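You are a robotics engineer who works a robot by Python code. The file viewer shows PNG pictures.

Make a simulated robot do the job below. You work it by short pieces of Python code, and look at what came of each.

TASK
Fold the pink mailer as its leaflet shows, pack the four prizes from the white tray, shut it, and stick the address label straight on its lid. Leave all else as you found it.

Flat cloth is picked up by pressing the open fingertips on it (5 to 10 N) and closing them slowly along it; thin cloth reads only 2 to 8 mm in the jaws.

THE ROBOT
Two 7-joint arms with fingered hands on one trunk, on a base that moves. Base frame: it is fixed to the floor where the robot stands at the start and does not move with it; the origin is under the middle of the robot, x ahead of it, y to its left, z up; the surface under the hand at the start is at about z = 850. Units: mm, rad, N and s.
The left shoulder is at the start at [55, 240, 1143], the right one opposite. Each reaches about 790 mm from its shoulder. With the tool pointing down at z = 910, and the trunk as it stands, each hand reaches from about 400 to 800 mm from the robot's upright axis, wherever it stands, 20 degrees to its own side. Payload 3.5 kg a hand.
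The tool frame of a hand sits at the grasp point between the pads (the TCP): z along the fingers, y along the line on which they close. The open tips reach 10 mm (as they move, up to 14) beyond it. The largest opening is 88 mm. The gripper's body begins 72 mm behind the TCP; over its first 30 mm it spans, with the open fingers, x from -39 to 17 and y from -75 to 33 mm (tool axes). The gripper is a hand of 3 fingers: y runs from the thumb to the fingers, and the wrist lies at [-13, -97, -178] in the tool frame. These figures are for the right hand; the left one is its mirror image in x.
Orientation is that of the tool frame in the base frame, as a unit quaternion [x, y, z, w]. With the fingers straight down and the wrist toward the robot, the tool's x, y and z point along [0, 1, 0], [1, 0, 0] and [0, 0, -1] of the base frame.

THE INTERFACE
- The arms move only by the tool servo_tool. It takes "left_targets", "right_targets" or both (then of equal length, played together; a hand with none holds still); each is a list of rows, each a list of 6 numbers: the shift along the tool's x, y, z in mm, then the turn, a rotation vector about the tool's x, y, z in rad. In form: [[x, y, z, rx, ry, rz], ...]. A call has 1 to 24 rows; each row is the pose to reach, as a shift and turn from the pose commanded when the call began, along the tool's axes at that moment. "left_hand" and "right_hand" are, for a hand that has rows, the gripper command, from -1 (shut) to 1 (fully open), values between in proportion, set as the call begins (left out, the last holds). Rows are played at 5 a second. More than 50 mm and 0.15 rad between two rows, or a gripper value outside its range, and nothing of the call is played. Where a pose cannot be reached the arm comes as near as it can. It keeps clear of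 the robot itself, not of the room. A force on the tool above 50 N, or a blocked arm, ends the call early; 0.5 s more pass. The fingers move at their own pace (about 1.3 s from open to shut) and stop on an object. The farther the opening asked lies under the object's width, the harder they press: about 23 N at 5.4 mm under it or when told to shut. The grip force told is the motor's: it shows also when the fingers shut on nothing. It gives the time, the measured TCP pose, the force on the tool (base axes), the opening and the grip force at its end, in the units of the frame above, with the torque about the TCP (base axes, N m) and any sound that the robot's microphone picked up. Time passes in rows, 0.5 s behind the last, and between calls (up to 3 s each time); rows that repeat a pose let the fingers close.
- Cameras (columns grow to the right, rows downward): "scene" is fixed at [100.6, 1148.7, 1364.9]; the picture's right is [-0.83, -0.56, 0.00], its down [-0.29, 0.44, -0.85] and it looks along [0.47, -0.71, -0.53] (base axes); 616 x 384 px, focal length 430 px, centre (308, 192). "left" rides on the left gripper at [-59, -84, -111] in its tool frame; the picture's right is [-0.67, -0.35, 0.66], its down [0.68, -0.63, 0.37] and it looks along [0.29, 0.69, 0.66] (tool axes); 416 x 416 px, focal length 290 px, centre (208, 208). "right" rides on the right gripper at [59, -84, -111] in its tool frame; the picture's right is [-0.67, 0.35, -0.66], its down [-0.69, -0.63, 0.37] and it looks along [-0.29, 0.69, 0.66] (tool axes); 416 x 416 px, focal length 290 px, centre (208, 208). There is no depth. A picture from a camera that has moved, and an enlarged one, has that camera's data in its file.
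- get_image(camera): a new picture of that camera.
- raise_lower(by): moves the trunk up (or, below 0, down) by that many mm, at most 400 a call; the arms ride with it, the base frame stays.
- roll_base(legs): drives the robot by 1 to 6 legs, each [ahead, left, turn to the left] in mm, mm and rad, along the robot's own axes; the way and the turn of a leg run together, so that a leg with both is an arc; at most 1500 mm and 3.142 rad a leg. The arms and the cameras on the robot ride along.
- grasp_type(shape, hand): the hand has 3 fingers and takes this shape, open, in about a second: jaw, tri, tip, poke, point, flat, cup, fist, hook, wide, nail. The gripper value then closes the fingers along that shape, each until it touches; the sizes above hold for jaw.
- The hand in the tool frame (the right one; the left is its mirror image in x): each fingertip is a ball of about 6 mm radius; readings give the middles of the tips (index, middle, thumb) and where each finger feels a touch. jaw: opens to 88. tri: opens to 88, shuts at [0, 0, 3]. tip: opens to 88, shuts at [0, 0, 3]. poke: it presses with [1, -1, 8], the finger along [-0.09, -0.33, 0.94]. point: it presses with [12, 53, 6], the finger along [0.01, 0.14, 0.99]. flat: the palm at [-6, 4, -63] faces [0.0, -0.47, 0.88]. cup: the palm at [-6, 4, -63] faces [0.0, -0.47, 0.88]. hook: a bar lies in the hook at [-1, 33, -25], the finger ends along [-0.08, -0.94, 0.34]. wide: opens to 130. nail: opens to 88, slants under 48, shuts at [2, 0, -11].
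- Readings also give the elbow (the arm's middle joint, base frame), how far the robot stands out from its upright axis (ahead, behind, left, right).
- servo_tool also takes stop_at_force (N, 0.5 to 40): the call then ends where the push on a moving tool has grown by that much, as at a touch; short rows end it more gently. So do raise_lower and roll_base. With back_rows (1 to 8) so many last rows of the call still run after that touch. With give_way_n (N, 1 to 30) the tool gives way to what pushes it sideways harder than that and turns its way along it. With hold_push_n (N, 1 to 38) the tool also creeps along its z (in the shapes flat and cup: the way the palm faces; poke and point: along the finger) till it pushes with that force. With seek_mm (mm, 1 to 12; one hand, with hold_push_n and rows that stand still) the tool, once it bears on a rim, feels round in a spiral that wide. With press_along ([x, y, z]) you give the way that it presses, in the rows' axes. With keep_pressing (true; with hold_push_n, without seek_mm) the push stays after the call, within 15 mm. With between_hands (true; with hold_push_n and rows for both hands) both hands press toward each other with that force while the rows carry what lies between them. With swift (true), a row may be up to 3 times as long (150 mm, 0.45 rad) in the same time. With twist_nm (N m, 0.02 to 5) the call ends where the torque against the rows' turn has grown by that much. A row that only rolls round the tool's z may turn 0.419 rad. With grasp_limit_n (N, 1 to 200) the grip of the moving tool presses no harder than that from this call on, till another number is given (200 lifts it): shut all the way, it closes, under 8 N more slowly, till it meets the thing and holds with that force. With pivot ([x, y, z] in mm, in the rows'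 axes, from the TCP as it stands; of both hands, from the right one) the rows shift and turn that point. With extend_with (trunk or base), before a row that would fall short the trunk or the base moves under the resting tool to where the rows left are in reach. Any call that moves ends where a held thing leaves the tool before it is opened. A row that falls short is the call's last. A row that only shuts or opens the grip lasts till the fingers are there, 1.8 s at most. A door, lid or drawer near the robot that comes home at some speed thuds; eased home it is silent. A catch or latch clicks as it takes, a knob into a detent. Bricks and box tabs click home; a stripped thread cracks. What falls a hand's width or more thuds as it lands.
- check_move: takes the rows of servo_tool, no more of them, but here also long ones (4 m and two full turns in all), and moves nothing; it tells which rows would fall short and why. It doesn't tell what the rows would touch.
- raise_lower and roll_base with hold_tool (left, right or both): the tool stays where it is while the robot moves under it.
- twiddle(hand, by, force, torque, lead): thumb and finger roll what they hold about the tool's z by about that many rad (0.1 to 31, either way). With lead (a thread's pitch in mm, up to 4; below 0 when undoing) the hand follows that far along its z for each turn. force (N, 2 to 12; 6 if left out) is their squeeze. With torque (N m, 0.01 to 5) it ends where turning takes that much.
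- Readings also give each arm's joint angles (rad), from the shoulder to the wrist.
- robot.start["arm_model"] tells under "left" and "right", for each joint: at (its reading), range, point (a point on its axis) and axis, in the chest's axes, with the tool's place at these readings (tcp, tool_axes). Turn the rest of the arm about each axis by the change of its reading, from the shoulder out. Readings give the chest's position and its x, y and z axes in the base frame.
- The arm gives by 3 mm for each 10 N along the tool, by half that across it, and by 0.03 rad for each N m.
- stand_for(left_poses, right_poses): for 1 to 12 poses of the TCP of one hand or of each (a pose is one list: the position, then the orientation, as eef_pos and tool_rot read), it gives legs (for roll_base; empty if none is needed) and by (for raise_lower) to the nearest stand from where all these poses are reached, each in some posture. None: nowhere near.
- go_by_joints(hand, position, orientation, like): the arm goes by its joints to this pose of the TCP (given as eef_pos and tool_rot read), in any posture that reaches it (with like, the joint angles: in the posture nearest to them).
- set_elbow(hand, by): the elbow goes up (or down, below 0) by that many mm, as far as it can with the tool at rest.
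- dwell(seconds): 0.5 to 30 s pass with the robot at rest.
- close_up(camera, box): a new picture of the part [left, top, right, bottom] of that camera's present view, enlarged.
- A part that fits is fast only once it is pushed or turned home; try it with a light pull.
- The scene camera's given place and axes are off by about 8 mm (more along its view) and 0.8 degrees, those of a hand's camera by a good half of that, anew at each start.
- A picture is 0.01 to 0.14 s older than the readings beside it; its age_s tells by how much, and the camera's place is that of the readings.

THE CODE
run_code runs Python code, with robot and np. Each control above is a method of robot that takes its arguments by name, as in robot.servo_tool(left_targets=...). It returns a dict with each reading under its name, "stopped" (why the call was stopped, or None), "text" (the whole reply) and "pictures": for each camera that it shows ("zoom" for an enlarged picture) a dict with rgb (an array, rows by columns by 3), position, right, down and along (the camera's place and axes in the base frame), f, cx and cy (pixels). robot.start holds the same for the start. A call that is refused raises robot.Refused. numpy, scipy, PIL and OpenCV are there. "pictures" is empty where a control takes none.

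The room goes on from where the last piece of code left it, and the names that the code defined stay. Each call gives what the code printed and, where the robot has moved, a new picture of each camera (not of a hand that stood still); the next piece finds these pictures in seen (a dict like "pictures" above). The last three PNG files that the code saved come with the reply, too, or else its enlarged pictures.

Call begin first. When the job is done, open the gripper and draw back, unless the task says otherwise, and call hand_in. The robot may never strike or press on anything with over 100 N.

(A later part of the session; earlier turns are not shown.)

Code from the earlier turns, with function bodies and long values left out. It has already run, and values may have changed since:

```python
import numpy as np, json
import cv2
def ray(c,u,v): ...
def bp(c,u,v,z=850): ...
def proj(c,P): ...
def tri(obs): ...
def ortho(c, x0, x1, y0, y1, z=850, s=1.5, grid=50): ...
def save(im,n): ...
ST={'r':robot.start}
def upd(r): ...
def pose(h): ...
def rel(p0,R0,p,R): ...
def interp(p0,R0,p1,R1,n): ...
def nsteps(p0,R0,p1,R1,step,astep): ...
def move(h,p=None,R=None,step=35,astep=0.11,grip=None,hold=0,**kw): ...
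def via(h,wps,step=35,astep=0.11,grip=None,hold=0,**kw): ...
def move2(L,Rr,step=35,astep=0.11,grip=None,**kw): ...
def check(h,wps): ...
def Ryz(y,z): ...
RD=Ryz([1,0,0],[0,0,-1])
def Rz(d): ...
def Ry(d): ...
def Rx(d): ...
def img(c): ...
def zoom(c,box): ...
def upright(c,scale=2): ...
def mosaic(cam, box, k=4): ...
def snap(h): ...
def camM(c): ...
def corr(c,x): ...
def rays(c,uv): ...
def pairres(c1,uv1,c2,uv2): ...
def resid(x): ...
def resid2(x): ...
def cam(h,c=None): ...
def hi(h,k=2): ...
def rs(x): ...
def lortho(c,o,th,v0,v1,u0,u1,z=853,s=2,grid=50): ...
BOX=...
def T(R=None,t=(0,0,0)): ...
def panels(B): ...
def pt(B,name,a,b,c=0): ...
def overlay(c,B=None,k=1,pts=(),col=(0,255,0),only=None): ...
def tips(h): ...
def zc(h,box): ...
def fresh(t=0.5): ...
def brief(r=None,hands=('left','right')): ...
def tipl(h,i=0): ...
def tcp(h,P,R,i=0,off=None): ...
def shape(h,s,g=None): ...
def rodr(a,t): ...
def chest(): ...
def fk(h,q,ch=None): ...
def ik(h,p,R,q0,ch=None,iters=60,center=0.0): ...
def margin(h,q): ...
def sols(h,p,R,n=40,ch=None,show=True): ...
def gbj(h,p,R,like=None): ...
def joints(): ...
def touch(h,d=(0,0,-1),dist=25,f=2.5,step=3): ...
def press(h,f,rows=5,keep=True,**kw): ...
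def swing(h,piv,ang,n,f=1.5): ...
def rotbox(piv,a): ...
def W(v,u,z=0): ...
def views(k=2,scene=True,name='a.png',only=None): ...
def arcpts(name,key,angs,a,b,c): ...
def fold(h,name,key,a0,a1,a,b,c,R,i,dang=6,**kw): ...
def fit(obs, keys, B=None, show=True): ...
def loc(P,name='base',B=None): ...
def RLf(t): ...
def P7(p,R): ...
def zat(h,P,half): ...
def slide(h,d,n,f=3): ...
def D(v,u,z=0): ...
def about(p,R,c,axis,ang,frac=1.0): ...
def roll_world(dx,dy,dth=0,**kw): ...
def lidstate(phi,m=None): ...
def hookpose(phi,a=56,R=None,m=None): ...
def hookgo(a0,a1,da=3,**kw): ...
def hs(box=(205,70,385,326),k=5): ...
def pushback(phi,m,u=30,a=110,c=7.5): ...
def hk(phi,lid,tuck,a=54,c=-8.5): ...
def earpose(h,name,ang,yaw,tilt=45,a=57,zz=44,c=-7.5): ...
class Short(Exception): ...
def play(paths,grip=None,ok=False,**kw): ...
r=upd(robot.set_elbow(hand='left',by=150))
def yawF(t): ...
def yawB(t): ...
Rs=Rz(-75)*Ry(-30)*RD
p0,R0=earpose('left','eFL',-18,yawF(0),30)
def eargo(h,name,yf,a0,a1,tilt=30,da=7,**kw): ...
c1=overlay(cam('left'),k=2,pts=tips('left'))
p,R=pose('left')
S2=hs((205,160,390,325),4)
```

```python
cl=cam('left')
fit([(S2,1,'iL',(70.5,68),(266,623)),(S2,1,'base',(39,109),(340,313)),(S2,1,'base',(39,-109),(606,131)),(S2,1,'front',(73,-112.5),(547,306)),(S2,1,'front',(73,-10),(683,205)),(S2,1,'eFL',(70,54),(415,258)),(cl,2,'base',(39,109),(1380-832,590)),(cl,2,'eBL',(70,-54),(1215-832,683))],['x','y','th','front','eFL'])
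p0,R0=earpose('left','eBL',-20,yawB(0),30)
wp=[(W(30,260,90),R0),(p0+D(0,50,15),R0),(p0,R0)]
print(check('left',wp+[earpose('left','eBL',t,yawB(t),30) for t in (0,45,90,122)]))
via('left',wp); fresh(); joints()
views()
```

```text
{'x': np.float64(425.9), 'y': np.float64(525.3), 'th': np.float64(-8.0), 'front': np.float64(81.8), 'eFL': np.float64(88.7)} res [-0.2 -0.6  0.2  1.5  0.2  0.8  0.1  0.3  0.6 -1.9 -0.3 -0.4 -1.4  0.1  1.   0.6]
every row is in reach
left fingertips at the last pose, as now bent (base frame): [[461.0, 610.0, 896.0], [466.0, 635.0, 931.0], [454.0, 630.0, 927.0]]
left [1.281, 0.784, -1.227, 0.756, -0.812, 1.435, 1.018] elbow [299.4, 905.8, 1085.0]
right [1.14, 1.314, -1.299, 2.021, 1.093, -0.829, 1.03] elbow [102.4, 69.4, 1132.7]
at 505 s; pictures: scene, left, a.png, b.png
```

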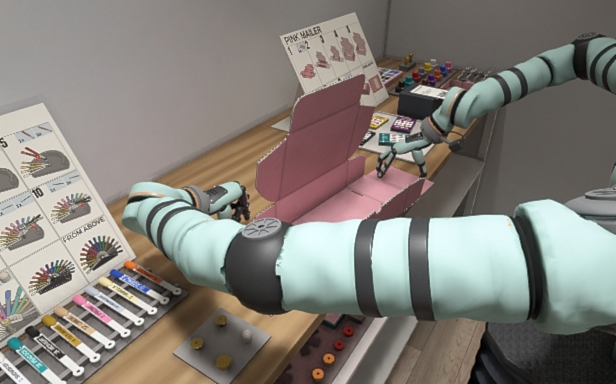

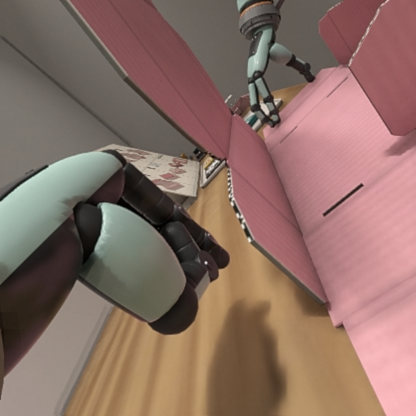

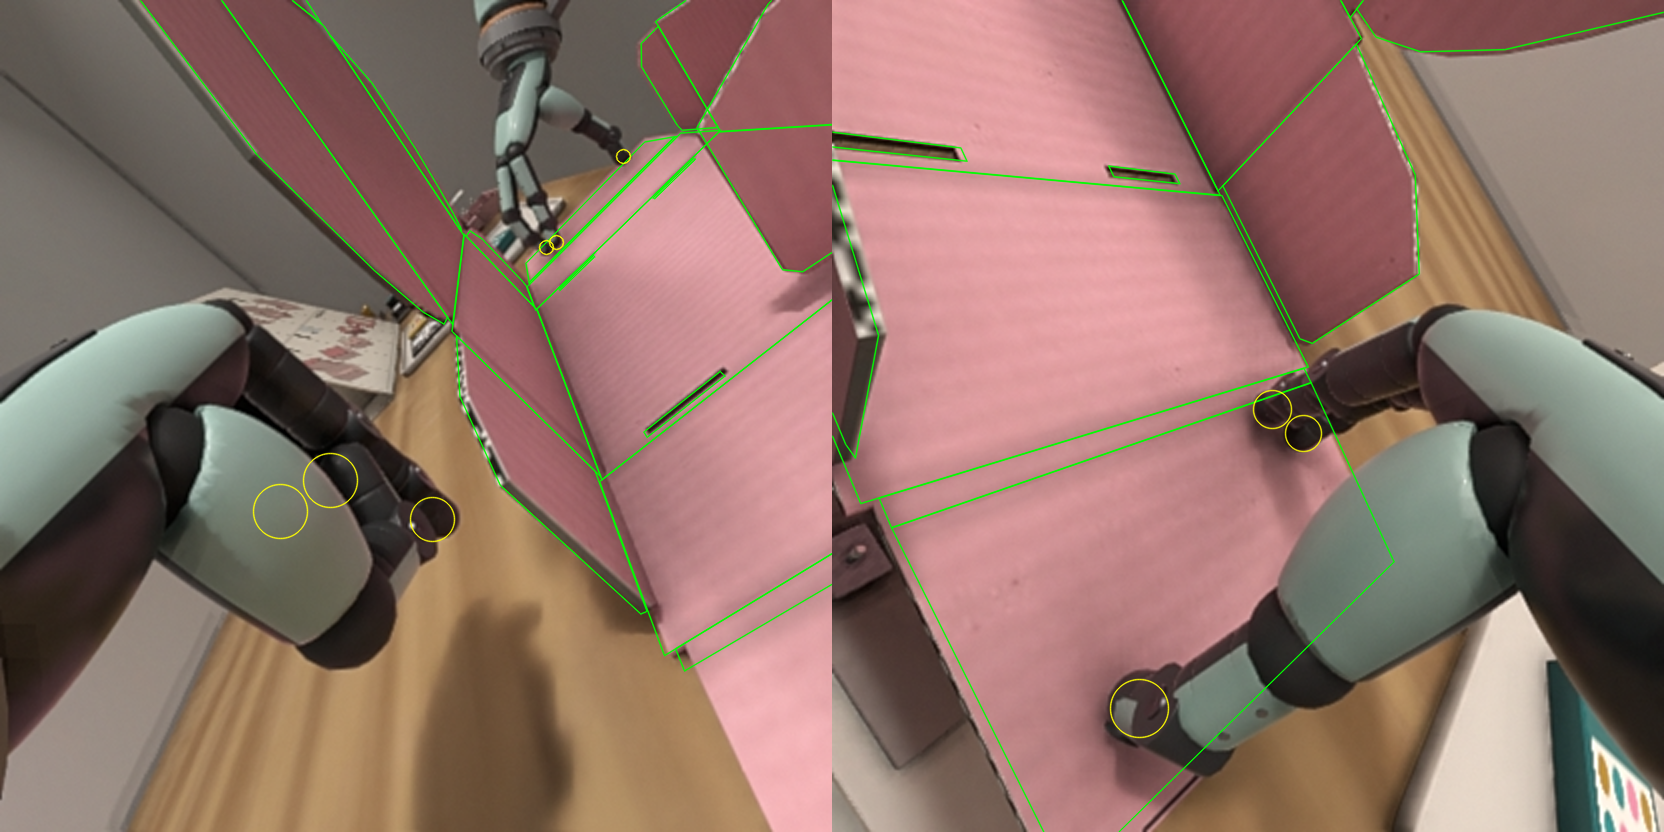

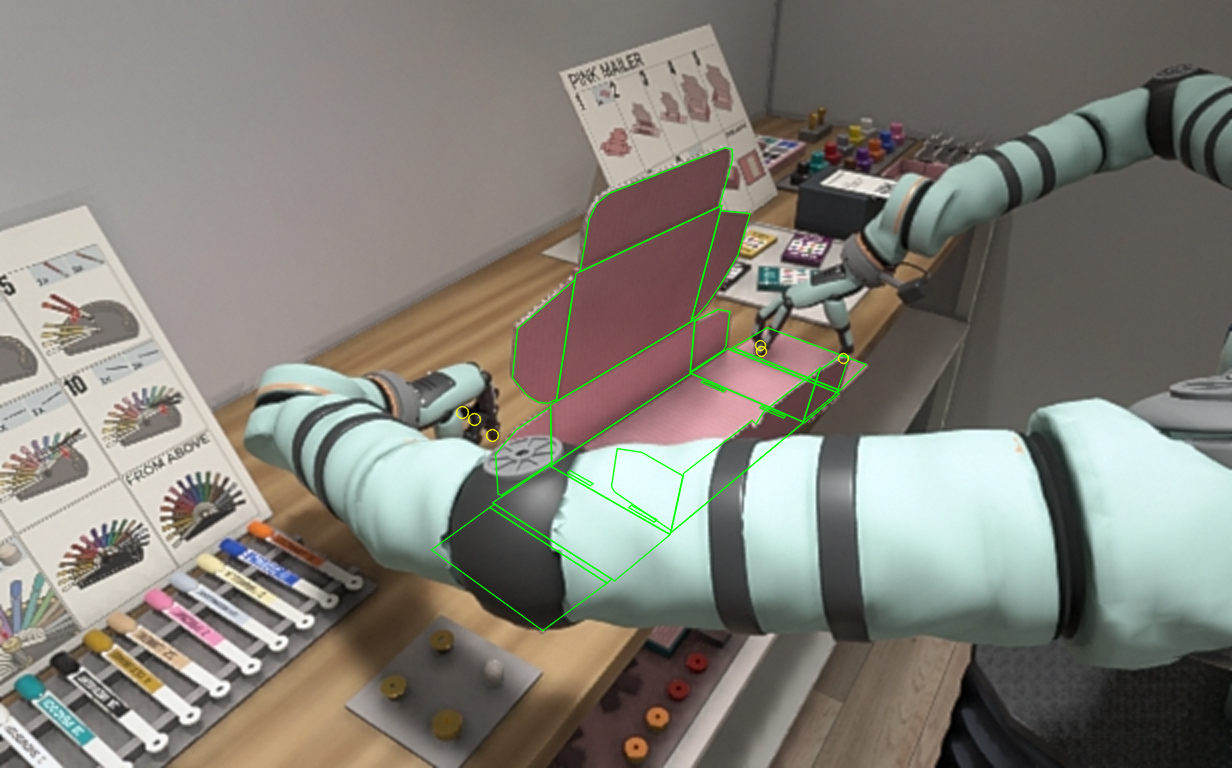

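```python
kw=dict(tilt=39,zz=36)
eargo('left','eBL',yawB,-20,45,**kw); eargo('left','eBL',yawB,45,90,**kw); eargo('left','eBL',yawB,90,122,**kw); joints()
c1=overlay(cam('left'),k=2,pts=tips('left'))
eargo('left','eBL',yawB,122,68,**kw); BOX['eBL']=89
p,R=pose('left'); move('left',p+D(-30,80,70),Rz(BOX['th']-80)*Ry(-25)*RD); fresh()
save(np.hstack([c1,overlay(cam('left'),k=2,pts=tips('left'))]),'a.png')
S2=hs((205,160,390,325),4); save(overlay(S2),'b.png')
```

```text
eBL 45 F [1.29, 1.57, 0.01] [[-5.2, 3.4, 7.8], None, None]
eBL 90 F [0.09, 0.74, 0.14] [[-4.5, 3.0, 9.1], None, None]
eBL 122 F [-0.49, 0.72, 1.04] [None, [9.5, 22.9, -19.4], None]
left [0.951, 1.009, -1.077, 1.593, -0.527, 0.541, 1.368] elbow [239.7, 990.7, 1048.0]
right [1.148, 1.311, -1.306, 2.014, 1.114, -0.827, 1.011] elbow [103.2, 69.5, 1133.7]
eBL 68 F [0.42, -0.25, 0.22] None
at 525 s; pictures: scene, left, a.png, b.png
```

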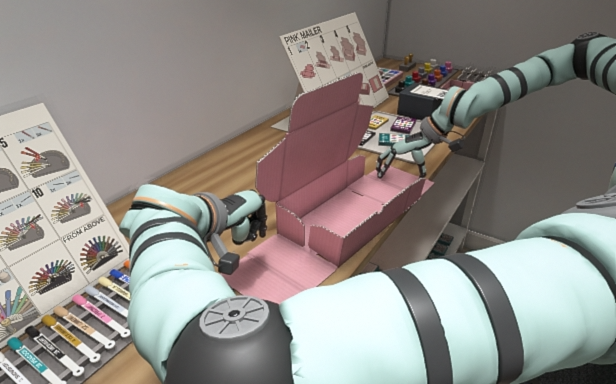

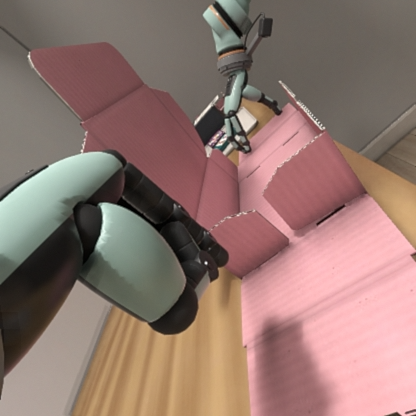

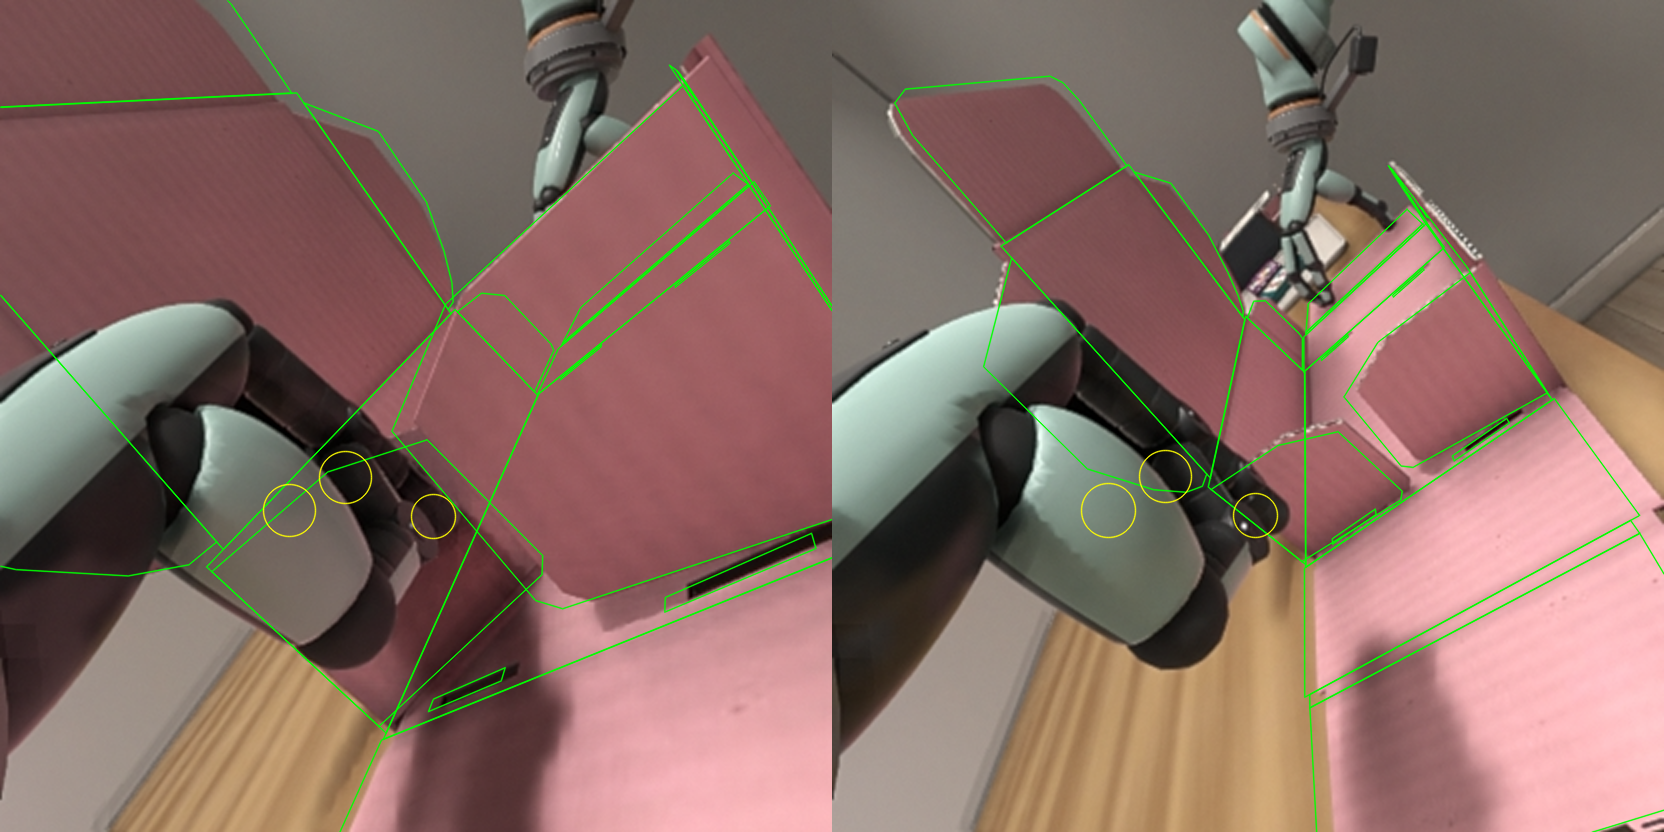

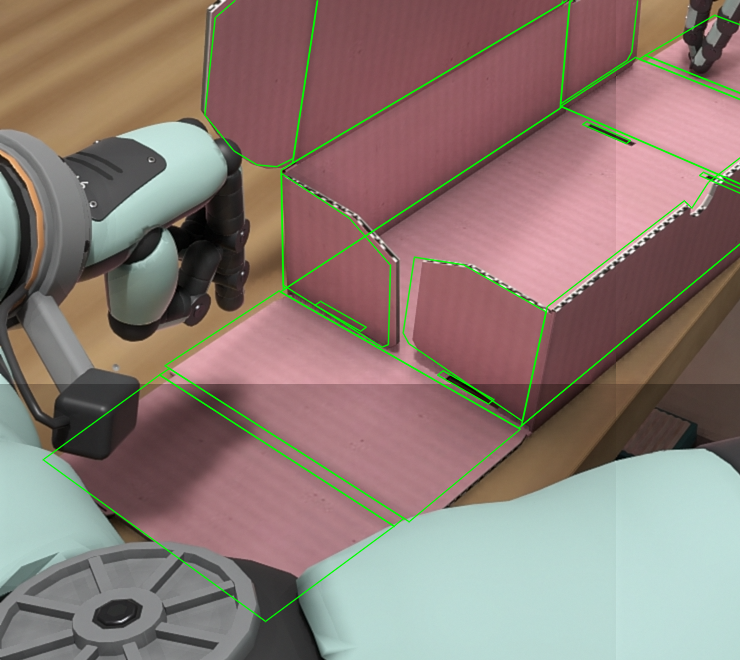

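```python
cl=cam('left')
fit([(S2,1,'sL',(74.5,-75),(169,370)),(S2,1,'base',(-39,109),(472,390)),(S2,1,'base',(39,-109),(609,133)),(S2,1,'front',(73,-112.5),(553,309)),(S2,1,'front',(73,-10),(688,205)),(S2,1,'eFL',(70,54),(422,261)),(S2,1,'eBL',(70,-54),(397,261)),(S2,1,'back',(72,112.5),(285,173)),(cl,2,'sL',(74.5,75),(1652-832,507))],['x','y','th','front','eFL','eBL','back'])
shape('left','jaw',1.0)
RH2L=Rz(BOX['th']-30)*Ry(-0.8)*RD
wp=[(W(0,228,110),RH2L),(W(0,228,28),RH2L)]
print(check('left',wp))
via('left',wp); touch('left'); press('left',14); fresh(); brief(); joints()
p,R=pose('right'); move('right',p+[0,-30,130]); shape('right','poke')
RsR=Rz(BOX['th']+70)*Ry(-30)*RD
move('right',[330,250,1060],Rz(BOX['th']+50)*Ry(-15)*RD); fresh(); joints()
```

```text
{'x': np.float64(423.0), 'y': np.float64(526.0), 'th': np.float64(-7.6), 'front': np.float64(82.4), 'eFL': np.float64(89.7), 'eBL': np.float64(91.0), 'back': np.float64(90.6)} res [ 0.5  0.2 -0.1  0.3  0.1  0.7  0.2  0.   0.5 -1.2 -0.3 -0.5  0.4  0.5 -0.8 -0.5 -0.   0.4]
every row is in reach
left fingertips at the last pose, as now bent (base frame): [[491.0, 718.0, 880.0], [500.0, 730.0, 879.0], [415.0, 783.0, 880.0]]
  touch left [490.6 718.4 859.8] [-0.5, -0.1, 1.8] [None, [6.2, 53.3, 9.7], None]
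t=540.7 stopped=None
 left: p=[454.5, 753.0, 860.6] y=[0.79, -0.61, 0.03] z=[0.03, -0.01, -1.0] F=[-2.6, 0.01, 13.44] gap=87.6 gf=0.1 touch=[None, [7.1, 52.2, 8.9], [-0.3, -50.7, 7.3]]
 right: p=[390.4, 301.8, 862.3] y=[0.94, 0.34, 0.02] z=[0.02, 0.01, -1.0] F=[2.18, 0.28, 16.42] gap=76.6 gf=0.0 touch=[None, [-8.2, 52.7, 9.0], [3.3, -51.3, 7.3]]
 left_still pressing with: 14
 right_still pressing with: 16
left [0.518, 0.848, -0.319, 1.925, -2.669, 1.438, 2.848] elbow [168.9, 1002.1, 964.1]
right [1.148, 1.311, -1.304, 2.012, 1.11, -0.827, 1.014] elbow [104.5, 68.2, 1130.2]
left [0.527, 0.853, -0.325, 1.923, -2.667, 1.452, 2.847] elbow [167.7, 1001.7, 964.1]
right [1.232, 1.881, -1.077, 2.11, 2.459, -0.681, -0.4] elbow [-31.5, 48.2, 1241.0]
at 548 s; pictures: scene, right, left
```

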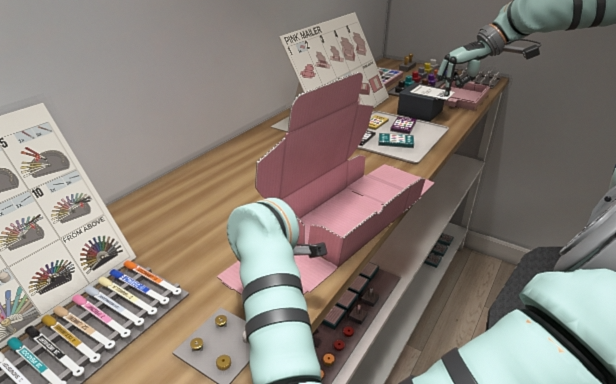

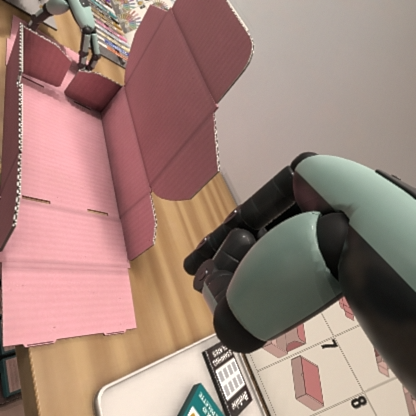

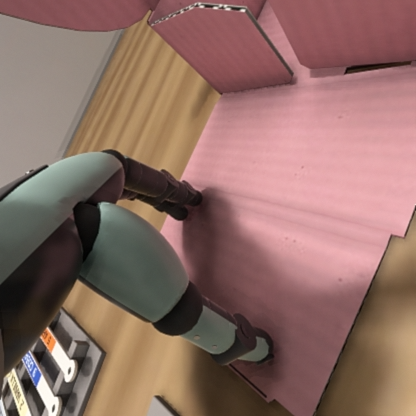

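```python
gbj('right',[330,230,1060],RsR,[0.7,1.9,-0.75,1.97,-0.25,0.95,1.25]); fresh(); joints()
p0,R0=earpose('right','eFR',-18,yawF(0),30)
wp=[(p0+[0,-20,80],R0),(p0,R0)]
print(check('right',wp+[earpose('right','eFR',t,yawF(t),30) for t in (0,45,90,125)]))
via('right',wp); fresh(); joints()
kw=dict(tilt=32,zz=40)
eargo('right','eFR',yawF,-18,45,**kw); eargo('right','eFR',yawF,45,90,**kw); eargo('right','eFR',yawF,90,122,**kw); joints()
c1=overlay(cam('right'),k=2,pts=tips('right'))
eargo('right','eFR',yawF,122,65,**kw); BOX['eFR']=89
p,R=pose('right'); move('right',p+D(0,-60,70)); fresh()
save(np.hstack([c1,overlay(cam('right'),k=2,pts=tips('right'))]),'a.png')
```

```text
left [0.522, 0.848, -0.325, 1.918, -2.67, 1.442, 2.847] elbow [167.0, 1001.7, 966.2]
right [0.752, 1.782, -0.716, 1.834, -0.468, 1.021, 1.41] elbow [-22.9, 40.7, 1211.1]
every row is in reach
right fingertips at the last pose, as now bent (base frame): [[381.0, 444.0, 901.0], [388.0, 419.0, 936.0], [376.0, 422.0, 932.0]]
left [0.527, 0.855, -0.319, 1.93, -2.667, 1.452, 2.85] elbow [167.4, 1002.6, 963.1]
right [0.841, 1.522, -1.26, 2.328, -0.628, -0.175, 1.927] elbow [29.2, 42.0, 1135.3]
eFR 45 F [-0.79, -0.85, -0.36] [[-2.6, 4.7, 6.5], None, None]
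eFR 90 F [-0.4, -0.57, 0.01] [[4.5, 2.7, 9.5], None, None]
eFR 122 F [0.0, -0.12, 0.05] [[6.4, 5.9, -11.1], None, None]
left [0.524, 0.855, -0.316, 1.936, -2.669, 1.45, 2.852] elbow [166.1, 1003.6, 963.5]
right [0.998, 1.026, -1.037, 1.676, -0.908, 0.841, 1.536] elbow [136.5, 108.9, 1058.5]
eFR 65 F [-0.36, -0.04, -0.27] None
at 575 s; pictures: scene, right, a.png
```

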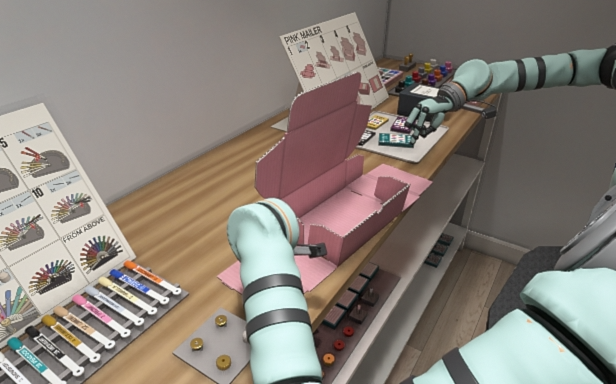

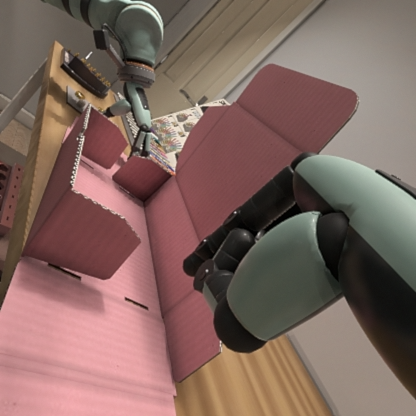

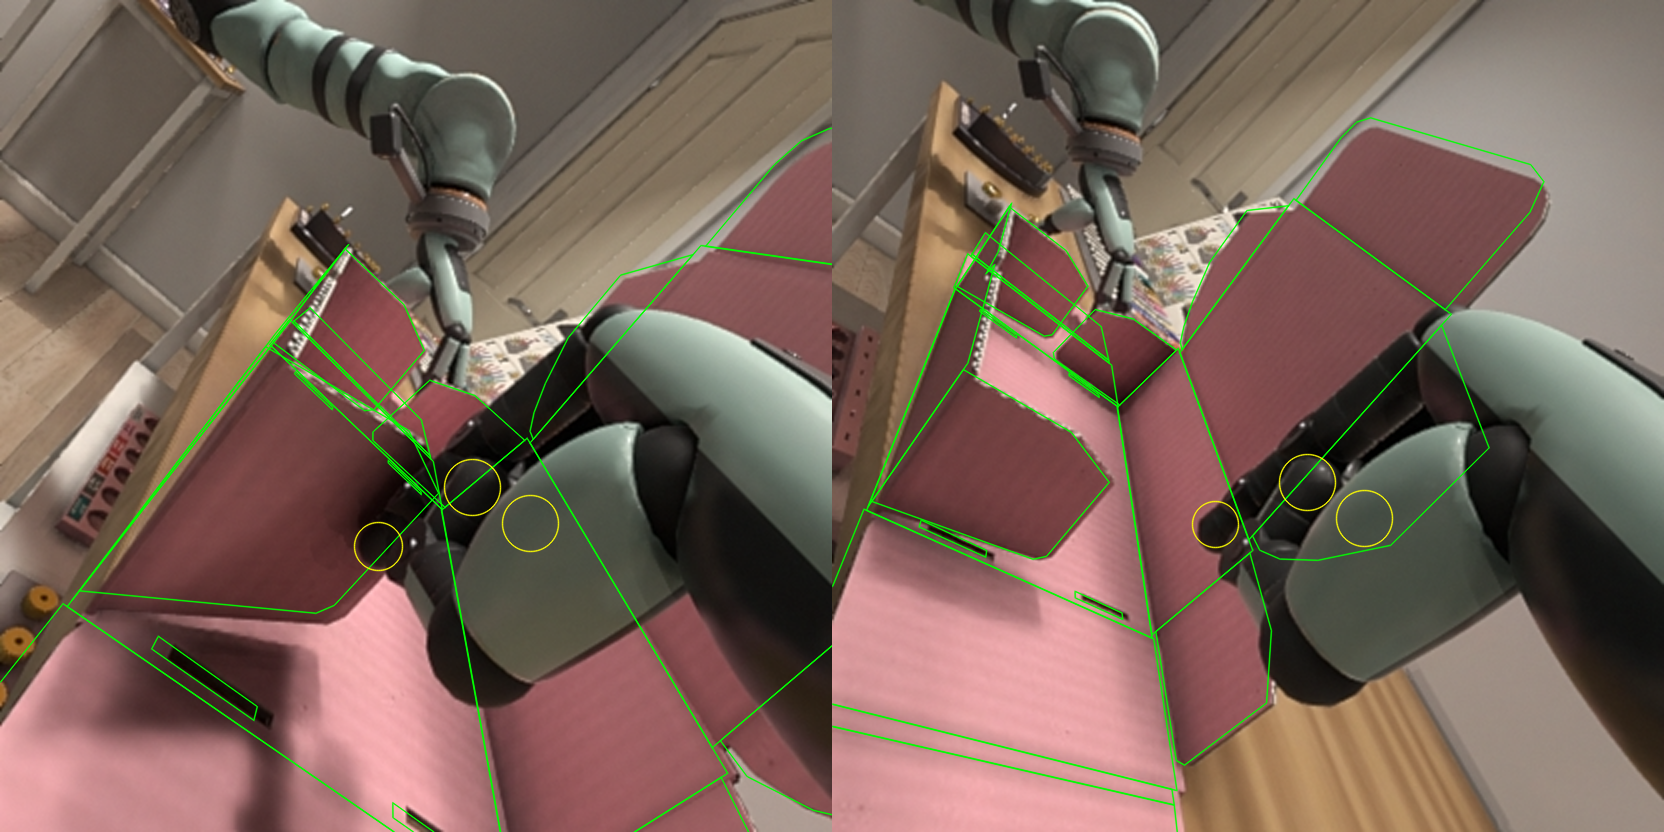

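```python
BOX['o'][:2]+=D(0.5,-1)[:2]
kw=dict(tilt=39,zz=38)
p0,R0=earpose('right','eBR',-20,yawB(0),**kw)
wp=[(W(30,-260,90),R0),(p0+D(0,-50,15),R0),(p0,R0)]
print(check('right',wp+[earpose('right','eBR',t,yawB(t),**kw) for t in (0,45,90,122)]))
via('right',wp); fresh(); joints()
c0=overlay(cam('right'),k=2,pts=tips('right'))
eargo('right','eBR',yawB,-20,45,**kw); eargo('right','eBR',yawB,45,90,**kw); eargo('right','eBR',yawB,90,121,**kw); joints()
eargo('right','eBR',yawB,121,68,**kw); BOX['eBR']=89
p,R=pose('right'); move('right',p+D(-30,-80,70),Rz(BOX['th']+80)*Ry(-25)*RD); fresh()
save(np.hstack([c0,overlay(cam('right'),k=2,pts=tips('right'))]),'a.png')
S2=hs((270,130,440,290),4); save(overlay(S2),'b.png')
```

```text
every row is in reach
right fingertips at the last pose, as now bent (base frame): [[435.0, 433.0, 891.0], [431.0, 403.0, 921.0], [421.0, 412.0, 917.0]]
left [0.524, 0.852, -0.323, 1.925, -2.665, 1.447, 2.845] elbow [166.9, 997.1, 963.7]
right [1.117, 0.747, -0.932, 0.766, -0.942, 1.487, 0.99] elbow [194.0, 172.7, 1044.2]
eBR 45 F [1.02, -0.85, 0.25] [[4.0, 2.9, 6.0], None, None]
eBR 90 F [0.16, -0.76, 0.13] [[4.9, 0.7, 8.6], None, None]
eBR 121 F [-0.29, 0.02, -0.01] [[1.8, 3.2, 8.6], None, None]
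left [0.524, 0.85, -0.321, 1.923, -2.665, 1.443, 2.843] elbow [168.2, 999.3, 965.1]
right [0.831, 0.953, -0.897, 1.642, -0.855, 0.532, 1.635] elbow [118.7, 113.4, 1020.0]
eBR 68 F [0.28, 0.05, 0.1] None
at 598 s; pictures: scene, right, a.png, b.png
```

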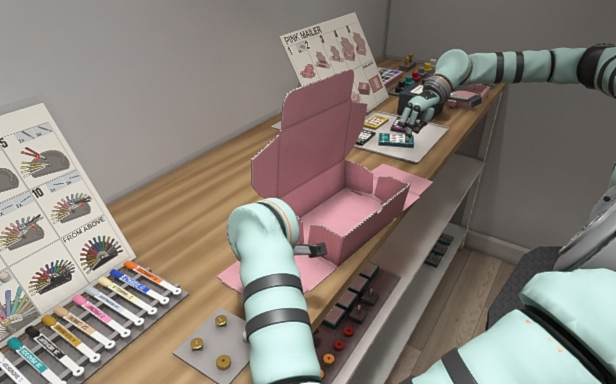

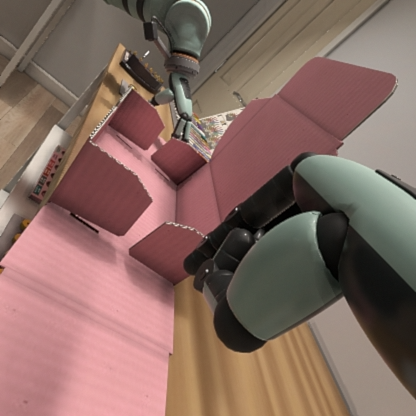

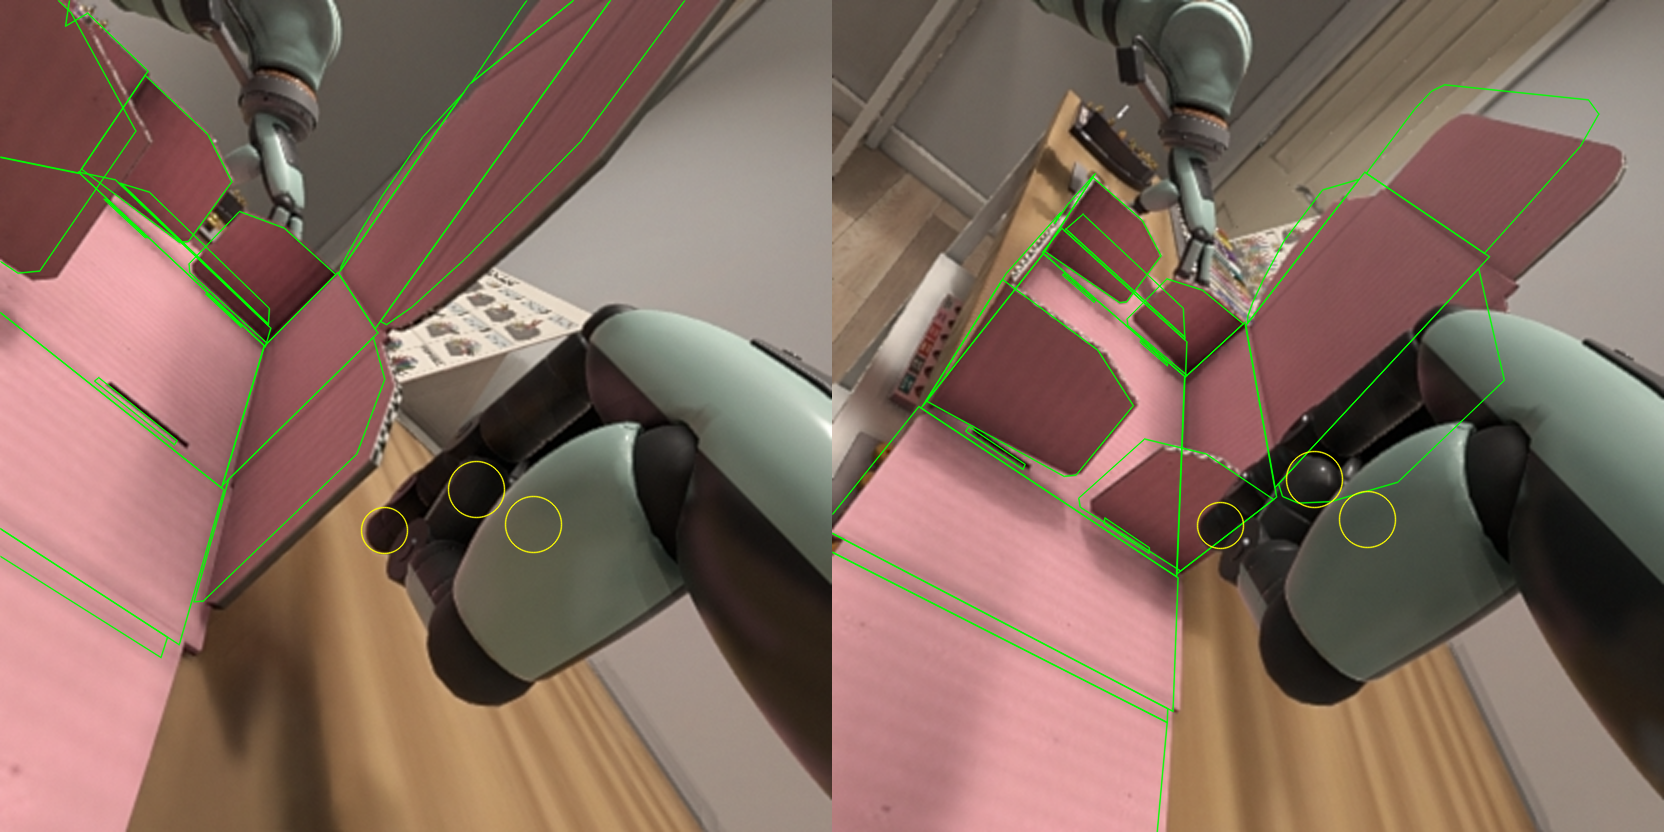

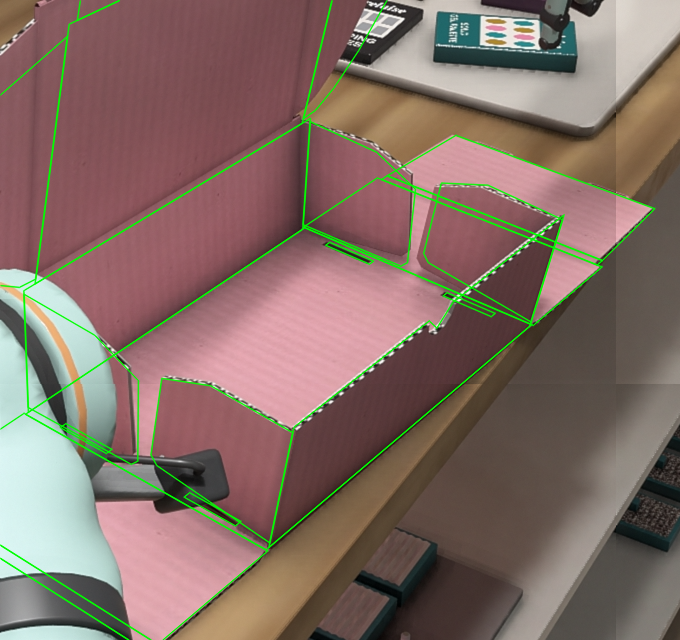

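```python
BOX.update(back=88,lid=5,eFR=86,eBR=86,front=83)
Rf=Rz(BOX['th']+45)*Ry(-35)*RD
def fpose(t,c=-7.5): 
    B=dict(BOX);B['front']=t; return tcp('right',pt(B,'front',58,50,c),Rf),Rf
wp=[(W(-110,-190,130),Rz(BOX['th']+65)*Ry(-30)*RD),(fpose(83,-30)[0]+[0,0,50],Rf),fpose(83,-22)]
print(check('right',wp+[fpose(94)]))
via('right',wp); fresh()
for t in (85,90,94):
    via('right',[fpose(t)],step=4); fresh(); print(t,ST['r']['right_mean force'],ST['r'].get('right_touch'))
via('right',[fpose(83,-25)],step=8); via('right',[(fpose(83,-30)[0]+[0,-40,70],Rf)]); fresh(); joints()
BOX['front']=87
S2=hs((270,130,440,290),4); save(overlay(S2),'b.png')
```

```text
every row is in reach
right fingertips at the last pose, as now bent (base frame): [[341.0, 485.0, 910.0], [326.0, 462.0, 942.0], [321.0, 474.0, 938.0]]
85 [0.39, -0.18, 0.38] None
90 [-0.27, 0.05, 0.13] [[-3.7, 2.2, 8.0], None, None]
94 [-0.24, 0.05, -0.16] [[-2.6, 2.2, 7.9], None, None]
  INFO right hand out of reach, approached as far as the arm can row 3 (row 3: joint 3, 4 at its end (1 is at the shoulder); short by 23.0 mm and 0.0 rad)
Traceback (most recent call last):
  File "code72", line 11, in <module>
    via('right',[fpose(83,-25)],step=8); via('right',[(fpose(83,-30)[0]+[0,-40,70],Rf)]); fresh(); joints()
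                                         ~~~^^^^^^^^^^^^^^^^^^^^^^^^^^^^^^^^^^^^^^^^^^^^
  File "code3", line 50, in via
    return play({h:pp},{h:grip},**kw)
  File "code63", line 10, in play
    if bad and not ok: raise Short('move ended short')
                       ^^^^^^^^^^^^^^^^^^^^^^^^^^^^^^^
Short: move ended short
at 613 s; pictures: scene, right
```

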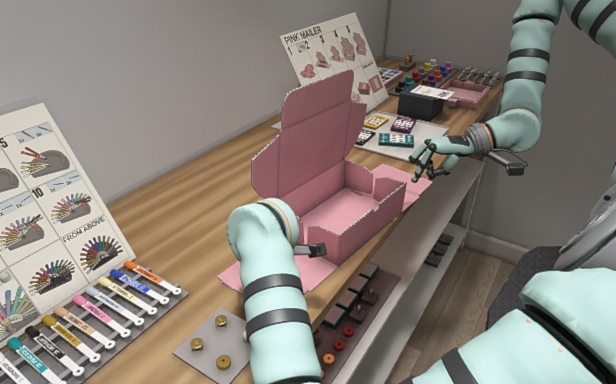

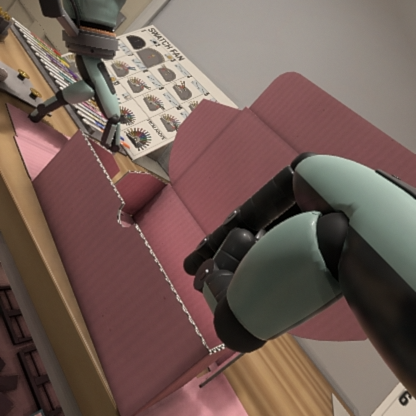

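```python
fresh(); joints(); BOX['front']=88
p,R=pose('left'); move('left',p+[0,0,120]); shape('left','poke')
RHL=Rz(BOX['th']-58)*Ry(-10)*RD
H=W(-5,28)
wp=[(tcp('left',W(-20,130,135),RHL),RHL),(tcp('left',H+[0,0,115],RHL),RHL),(tcp('left',H+[0,0,22],RHL),RHL)]
print(check('left',wp))
via('left',wp); touch('left'); press('left',15); fresh(); brief(); joints()
roll_world(-90,0,hold_tool='both'); joints()
S2=hs((250,100,440,310),4); save(overlay(S2),'b.png')
```

```text
left [0.522, 0.85, -0.321, 1.923, -2.665, 1.449, 2.841] elbow [167.0, 1001.0, 962.7]
right [2.136, 0.955, -2.552, 2.51, -0.305, -1.29, 2.864] elbow [193.4, 184.6, 1295.1]
every row is in reach
left fingertips at the last pose, as now bent (base frame): [[420.0, 555.0, 872.0], [425.0, 568.0, 914.0], [413.0, 562.0, 908.0]]
  touch left [422.2 555.  859.2] [0.1, -0.1, -0.4] None
t=627.0 stopped=None
 left: p=[423.1, 557.3, 860.6] y=[0.41, -0.9, 0.17] z=[0.07, -0.16, -0.98] F=[0.2, -1.33, 15.47] gap=0.0 gf=0.0 touch=[[-3.5, 3.1, 9.0], None, None]
 right: p=[307.2, 458.1, 958.4] y=[0.65, 0.5, 0.57] z=[0.45, 0.35, -0.82] F=[-0.01, 0.04, 0.11] gap=0.1 gf=0.0 touch=None
 left_still pressing with: 15
left [0.728, 0.518, -0.562, 1.81, -2.604, 1.33, 2.625] elbow [216.7, 897.8, 935.0]
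right [2.133, 0.955, -2.552, 2.512, -0.305, -1.293, 2.862] elbow [193.4, 184.5, 1294.7]
  roll None [-168.2, 584.0, -0.126]
left [0.909, 0.449, -0.518, 1.393, -2.421, 1.251, 2.386] elbow [167.8, 859.9, 965.1]
right [2.154, 0.89, -2.501, 2.199, -0.424, -1.021, 2.991] elbow [110.5, 202.1, 1299.7]
at 630 s; pictures: scene, left, b.png
```

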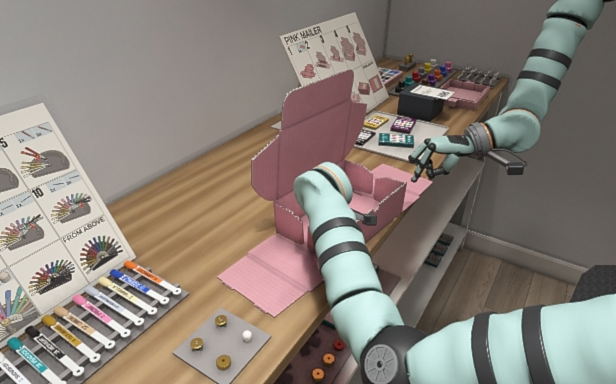

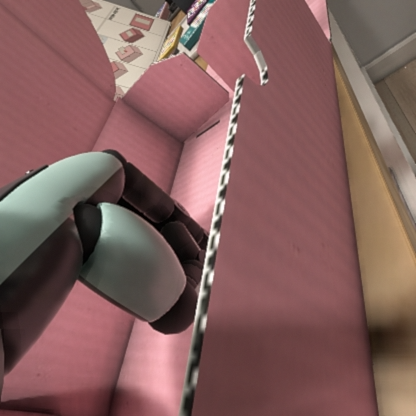

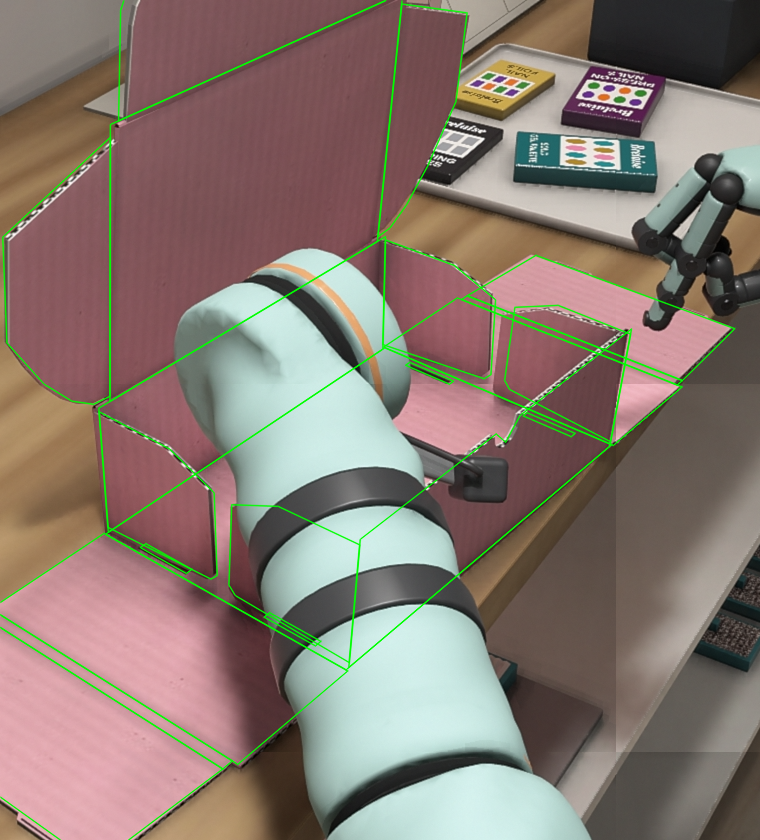

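```python
BOX['front']=87
Rt=Rz(BOX['th']+15)*Ry(-45)*RD
move('right',[300,330,1010],Rz(25)*Ry(-30)*RD); shape('right','nail',0.0); joints()
print(pt(BOX,'iR',55,-68),pt(BOX,'iR',55,68),tipl('right',2))
for t in (0,60):
    B=dict(BOX);B['sR']=t
    print(t); sols('right',tcp('right',pt(B,'iR',55,-60,-8),Rt,2),Rt)
```

```text
left [0.909, 0.447, -0.52, 1.381, -2.417, 1.25, 2.379] elbow [167.3, 861.4, 969.5]
right [2.26, 1.445, -2.491, 2.288, -0.328, -0.559, 2.505] elbow [-13.5, 96.8, 1302.0]
[322.9 286.1 852. ] [457.7 268.1 852. ] [  0.2 -28.6 -12. ]
0
   [0.28, 0.77, -0.45, 1.87, -0.25, -0.47, 1.25] margin 0.64 elbow [-93.5 132.9 923.7]
   [0.76, 1.15, -1.2, 1.89, 2.14, 0.87, -1.33] margin 0.62 elbow [ -18.5   75.3 1042.7]
   [0.8, 1.17, -1.26, 1.9, -0.54, -0.9, 2.32] margin 0.62 elbow [ -12.9   74.9 1050.2]
   [0.17, 0.22, 0.03, 1.86, 0.73, -0.57, -0.21] margin 0.62 elbow [-111.4  269.1  849.9]
   [0.21, -0.07, 0.28, 1.87, -2.6, 0.79, 2.15] margin 0.26 elbow [-93.8 347.1 845. ]
   [1.72, -0.34, 2.57, 1.88, 2.81, 1.92, 0.31] margin 0.00 elbow [ 139.2  473.1 1092.8]
60
   [0.43, 0.59, -0.31, 2.14, 0.31, -0.97, 0.87] margin 0.38 elbow [-41.5 173.  907.8]
   [0.86, 1.13, -0.96, 2.16, 0.05, -1.05, 1.81] margin 0.35 elbow [   6.1   81.  1059. ]
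   [1.33, 1.24, -1.55, 2.17, 2.48, 1.18, -1.52] margin 0.34 elbow [  41.8   85.2 1149.9]
   [0.45, -0.39, 0.36, 2.14, 0.65, -1.24, -0.33] margin 0.01 elbow [-30.2 439.6 881.4]
at 636 s; pictures: scene, right
```

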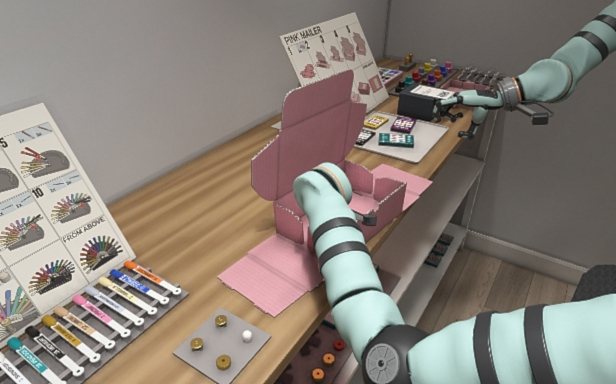

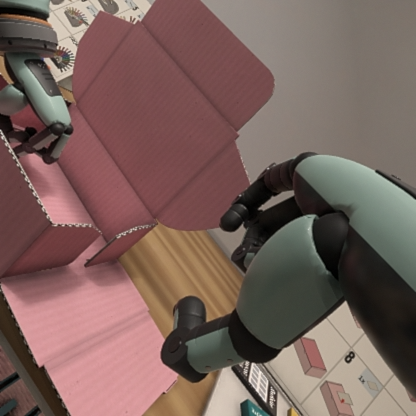

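```python
upd(robot.set_elbow(hand='right',by=-120)); fresh()
P=pt(BOX,'iR',54,-63,-11); print(P)
wp=[(tcp('right',P+[-28,0,70],Rt,2),Rt),(tcp('right',P+[-28,0,0],Rt,2),Rt),(tcp('right',P+[-8,0,0],Rt,2),Rt)]
print(check('right',wp))
via('right',wp,step=25); fresh(); joints(); brief(hands=['right']); print(tips('right'))
def edge_overlay(c,k=2):
    im=overlay(c,k=k,pts=list(tips('left'))+list(tips('right')))
    P=np.array([[338,y,850] for y in range(200,800,10)],float); P=P[(P-c['position'])@c['along']>20]
    cv2.polylines(im,[(proj(c,P)*k).astype(np.int32)],False,(255,0,0),1); return im
save(edge_overlay(cam('right')),'a.png')
```

```text
[328.  286.4 841. ]
every row is in reach
right fingertips at the last pose, as now bent (base frame): [[359.0, 292.0, 881.0], [318.0, 278.0, 879.0], [318.0, 286.0, 841.0]]
left [0.911, 0.45, -0.52, 1.389, -2.416, 1.244, 2.386] elbow [165.1, 859.0, 965.7]
right [0.478, 1.07, -0.852, 1.937, -0.546, -0.716, 1.974] elbow [-59.8, 83.9, 1000.0]
t=641.4 stopped=None
 right: p=[348.1, 289.5, 854.5] y=[0.7, 0.1, 0.71] z=[0.7, 0.09, -0.71] F=[0.49, 0.07, 0.1] gap=44.6 gf=0.0 touch=None
 left_still pressing with: 15
[[360.4 291.2 882.2]
 [318.9 277.5 880.9]
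 [319.6 285.9 842.7]]
at 641 s; pictures: scene, right, a.png
```

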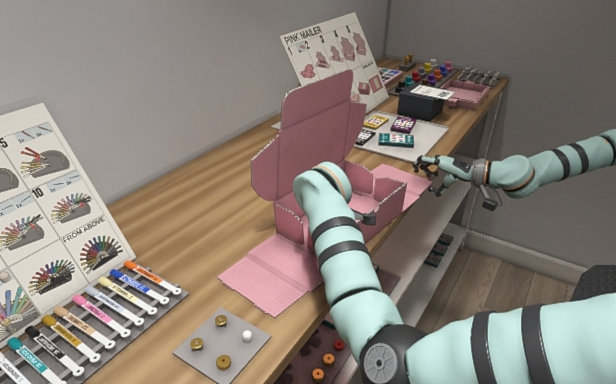

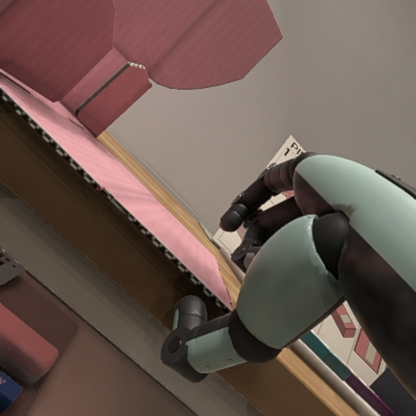

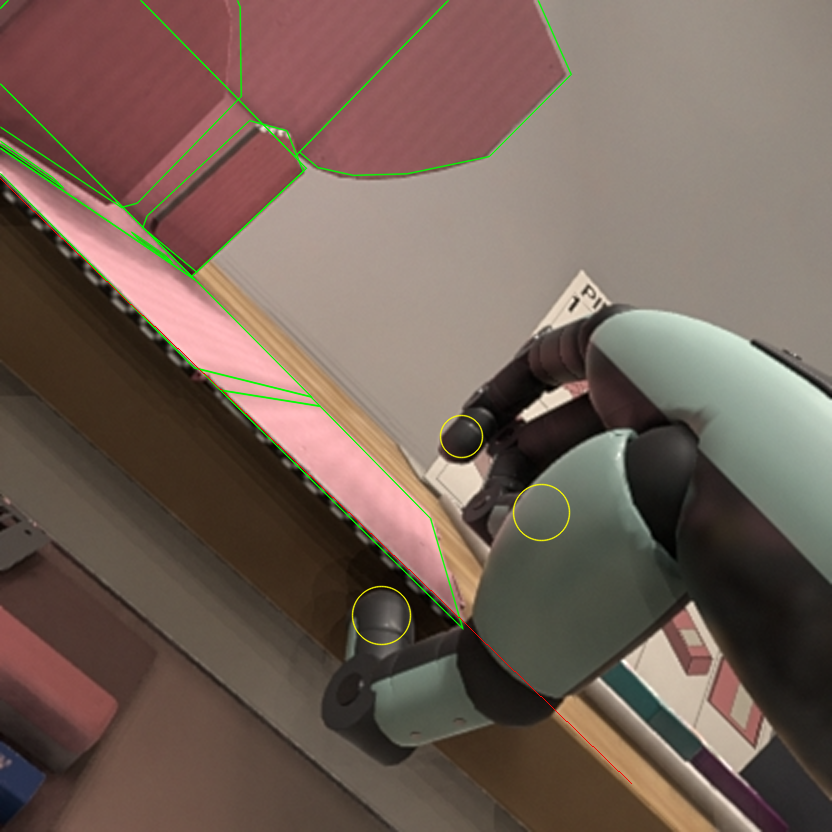

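```python
p,R=pose('right'); move('right',p+[9,0,0],step=3,stop_at_force=2,ok=True); fresh(); print(tips('right')[2],ST['r']['right_mean force'])
def sidestate(n,sig,m=None):
    B=dict(BOX); m=min(1,sig/35) if m is None else m
    B['s'+n]=sig;B['s2'+n]=14*m;B['i'+n]=12*m; return B
def liftpose(h,n,sig,R,m=None):
    s=-1 if n=='R' else 1
    b=s*np.interp(sig,[2,8],[62,59])
    return tcp(h,pt(sidestate(n,sig,m),'i'+n,54,b,-8),R,2),R
via('right',[liftpose('right','R',t,Rt) for t in np.arange(1,21,2.)],step=12); fresh(); brief()
BOX.update(sidestate('R',19))
views()
```

```text
[327.5 286.3 841.1] [-0.14, 0.0, 0.24]
t=646.0 stopped=None
 left: p=[425.6, 555.5, 861.6] y=[0.41, -0.9, 0.18] z=[0.08, -0.16, -0.98] F=[2.9, -2.89, 15.8] gap=0.0 gf=0.1 touch=[[-4.1, 2.9, 7.9], None, None]
 right: p=[360.1, 299.2, 913.5] y=[0.7, 0.09, 0.71] z=[0.7, 0.09, -0.71] F=[0.08, -0.27, -1.13] gap=44.7 gf=0.1 touch=[None, None, [3.2, -25.5, -14.0]]
 left_still pressing with: 15
at 646 s; pictures: scene, right, a.png, b.png
```

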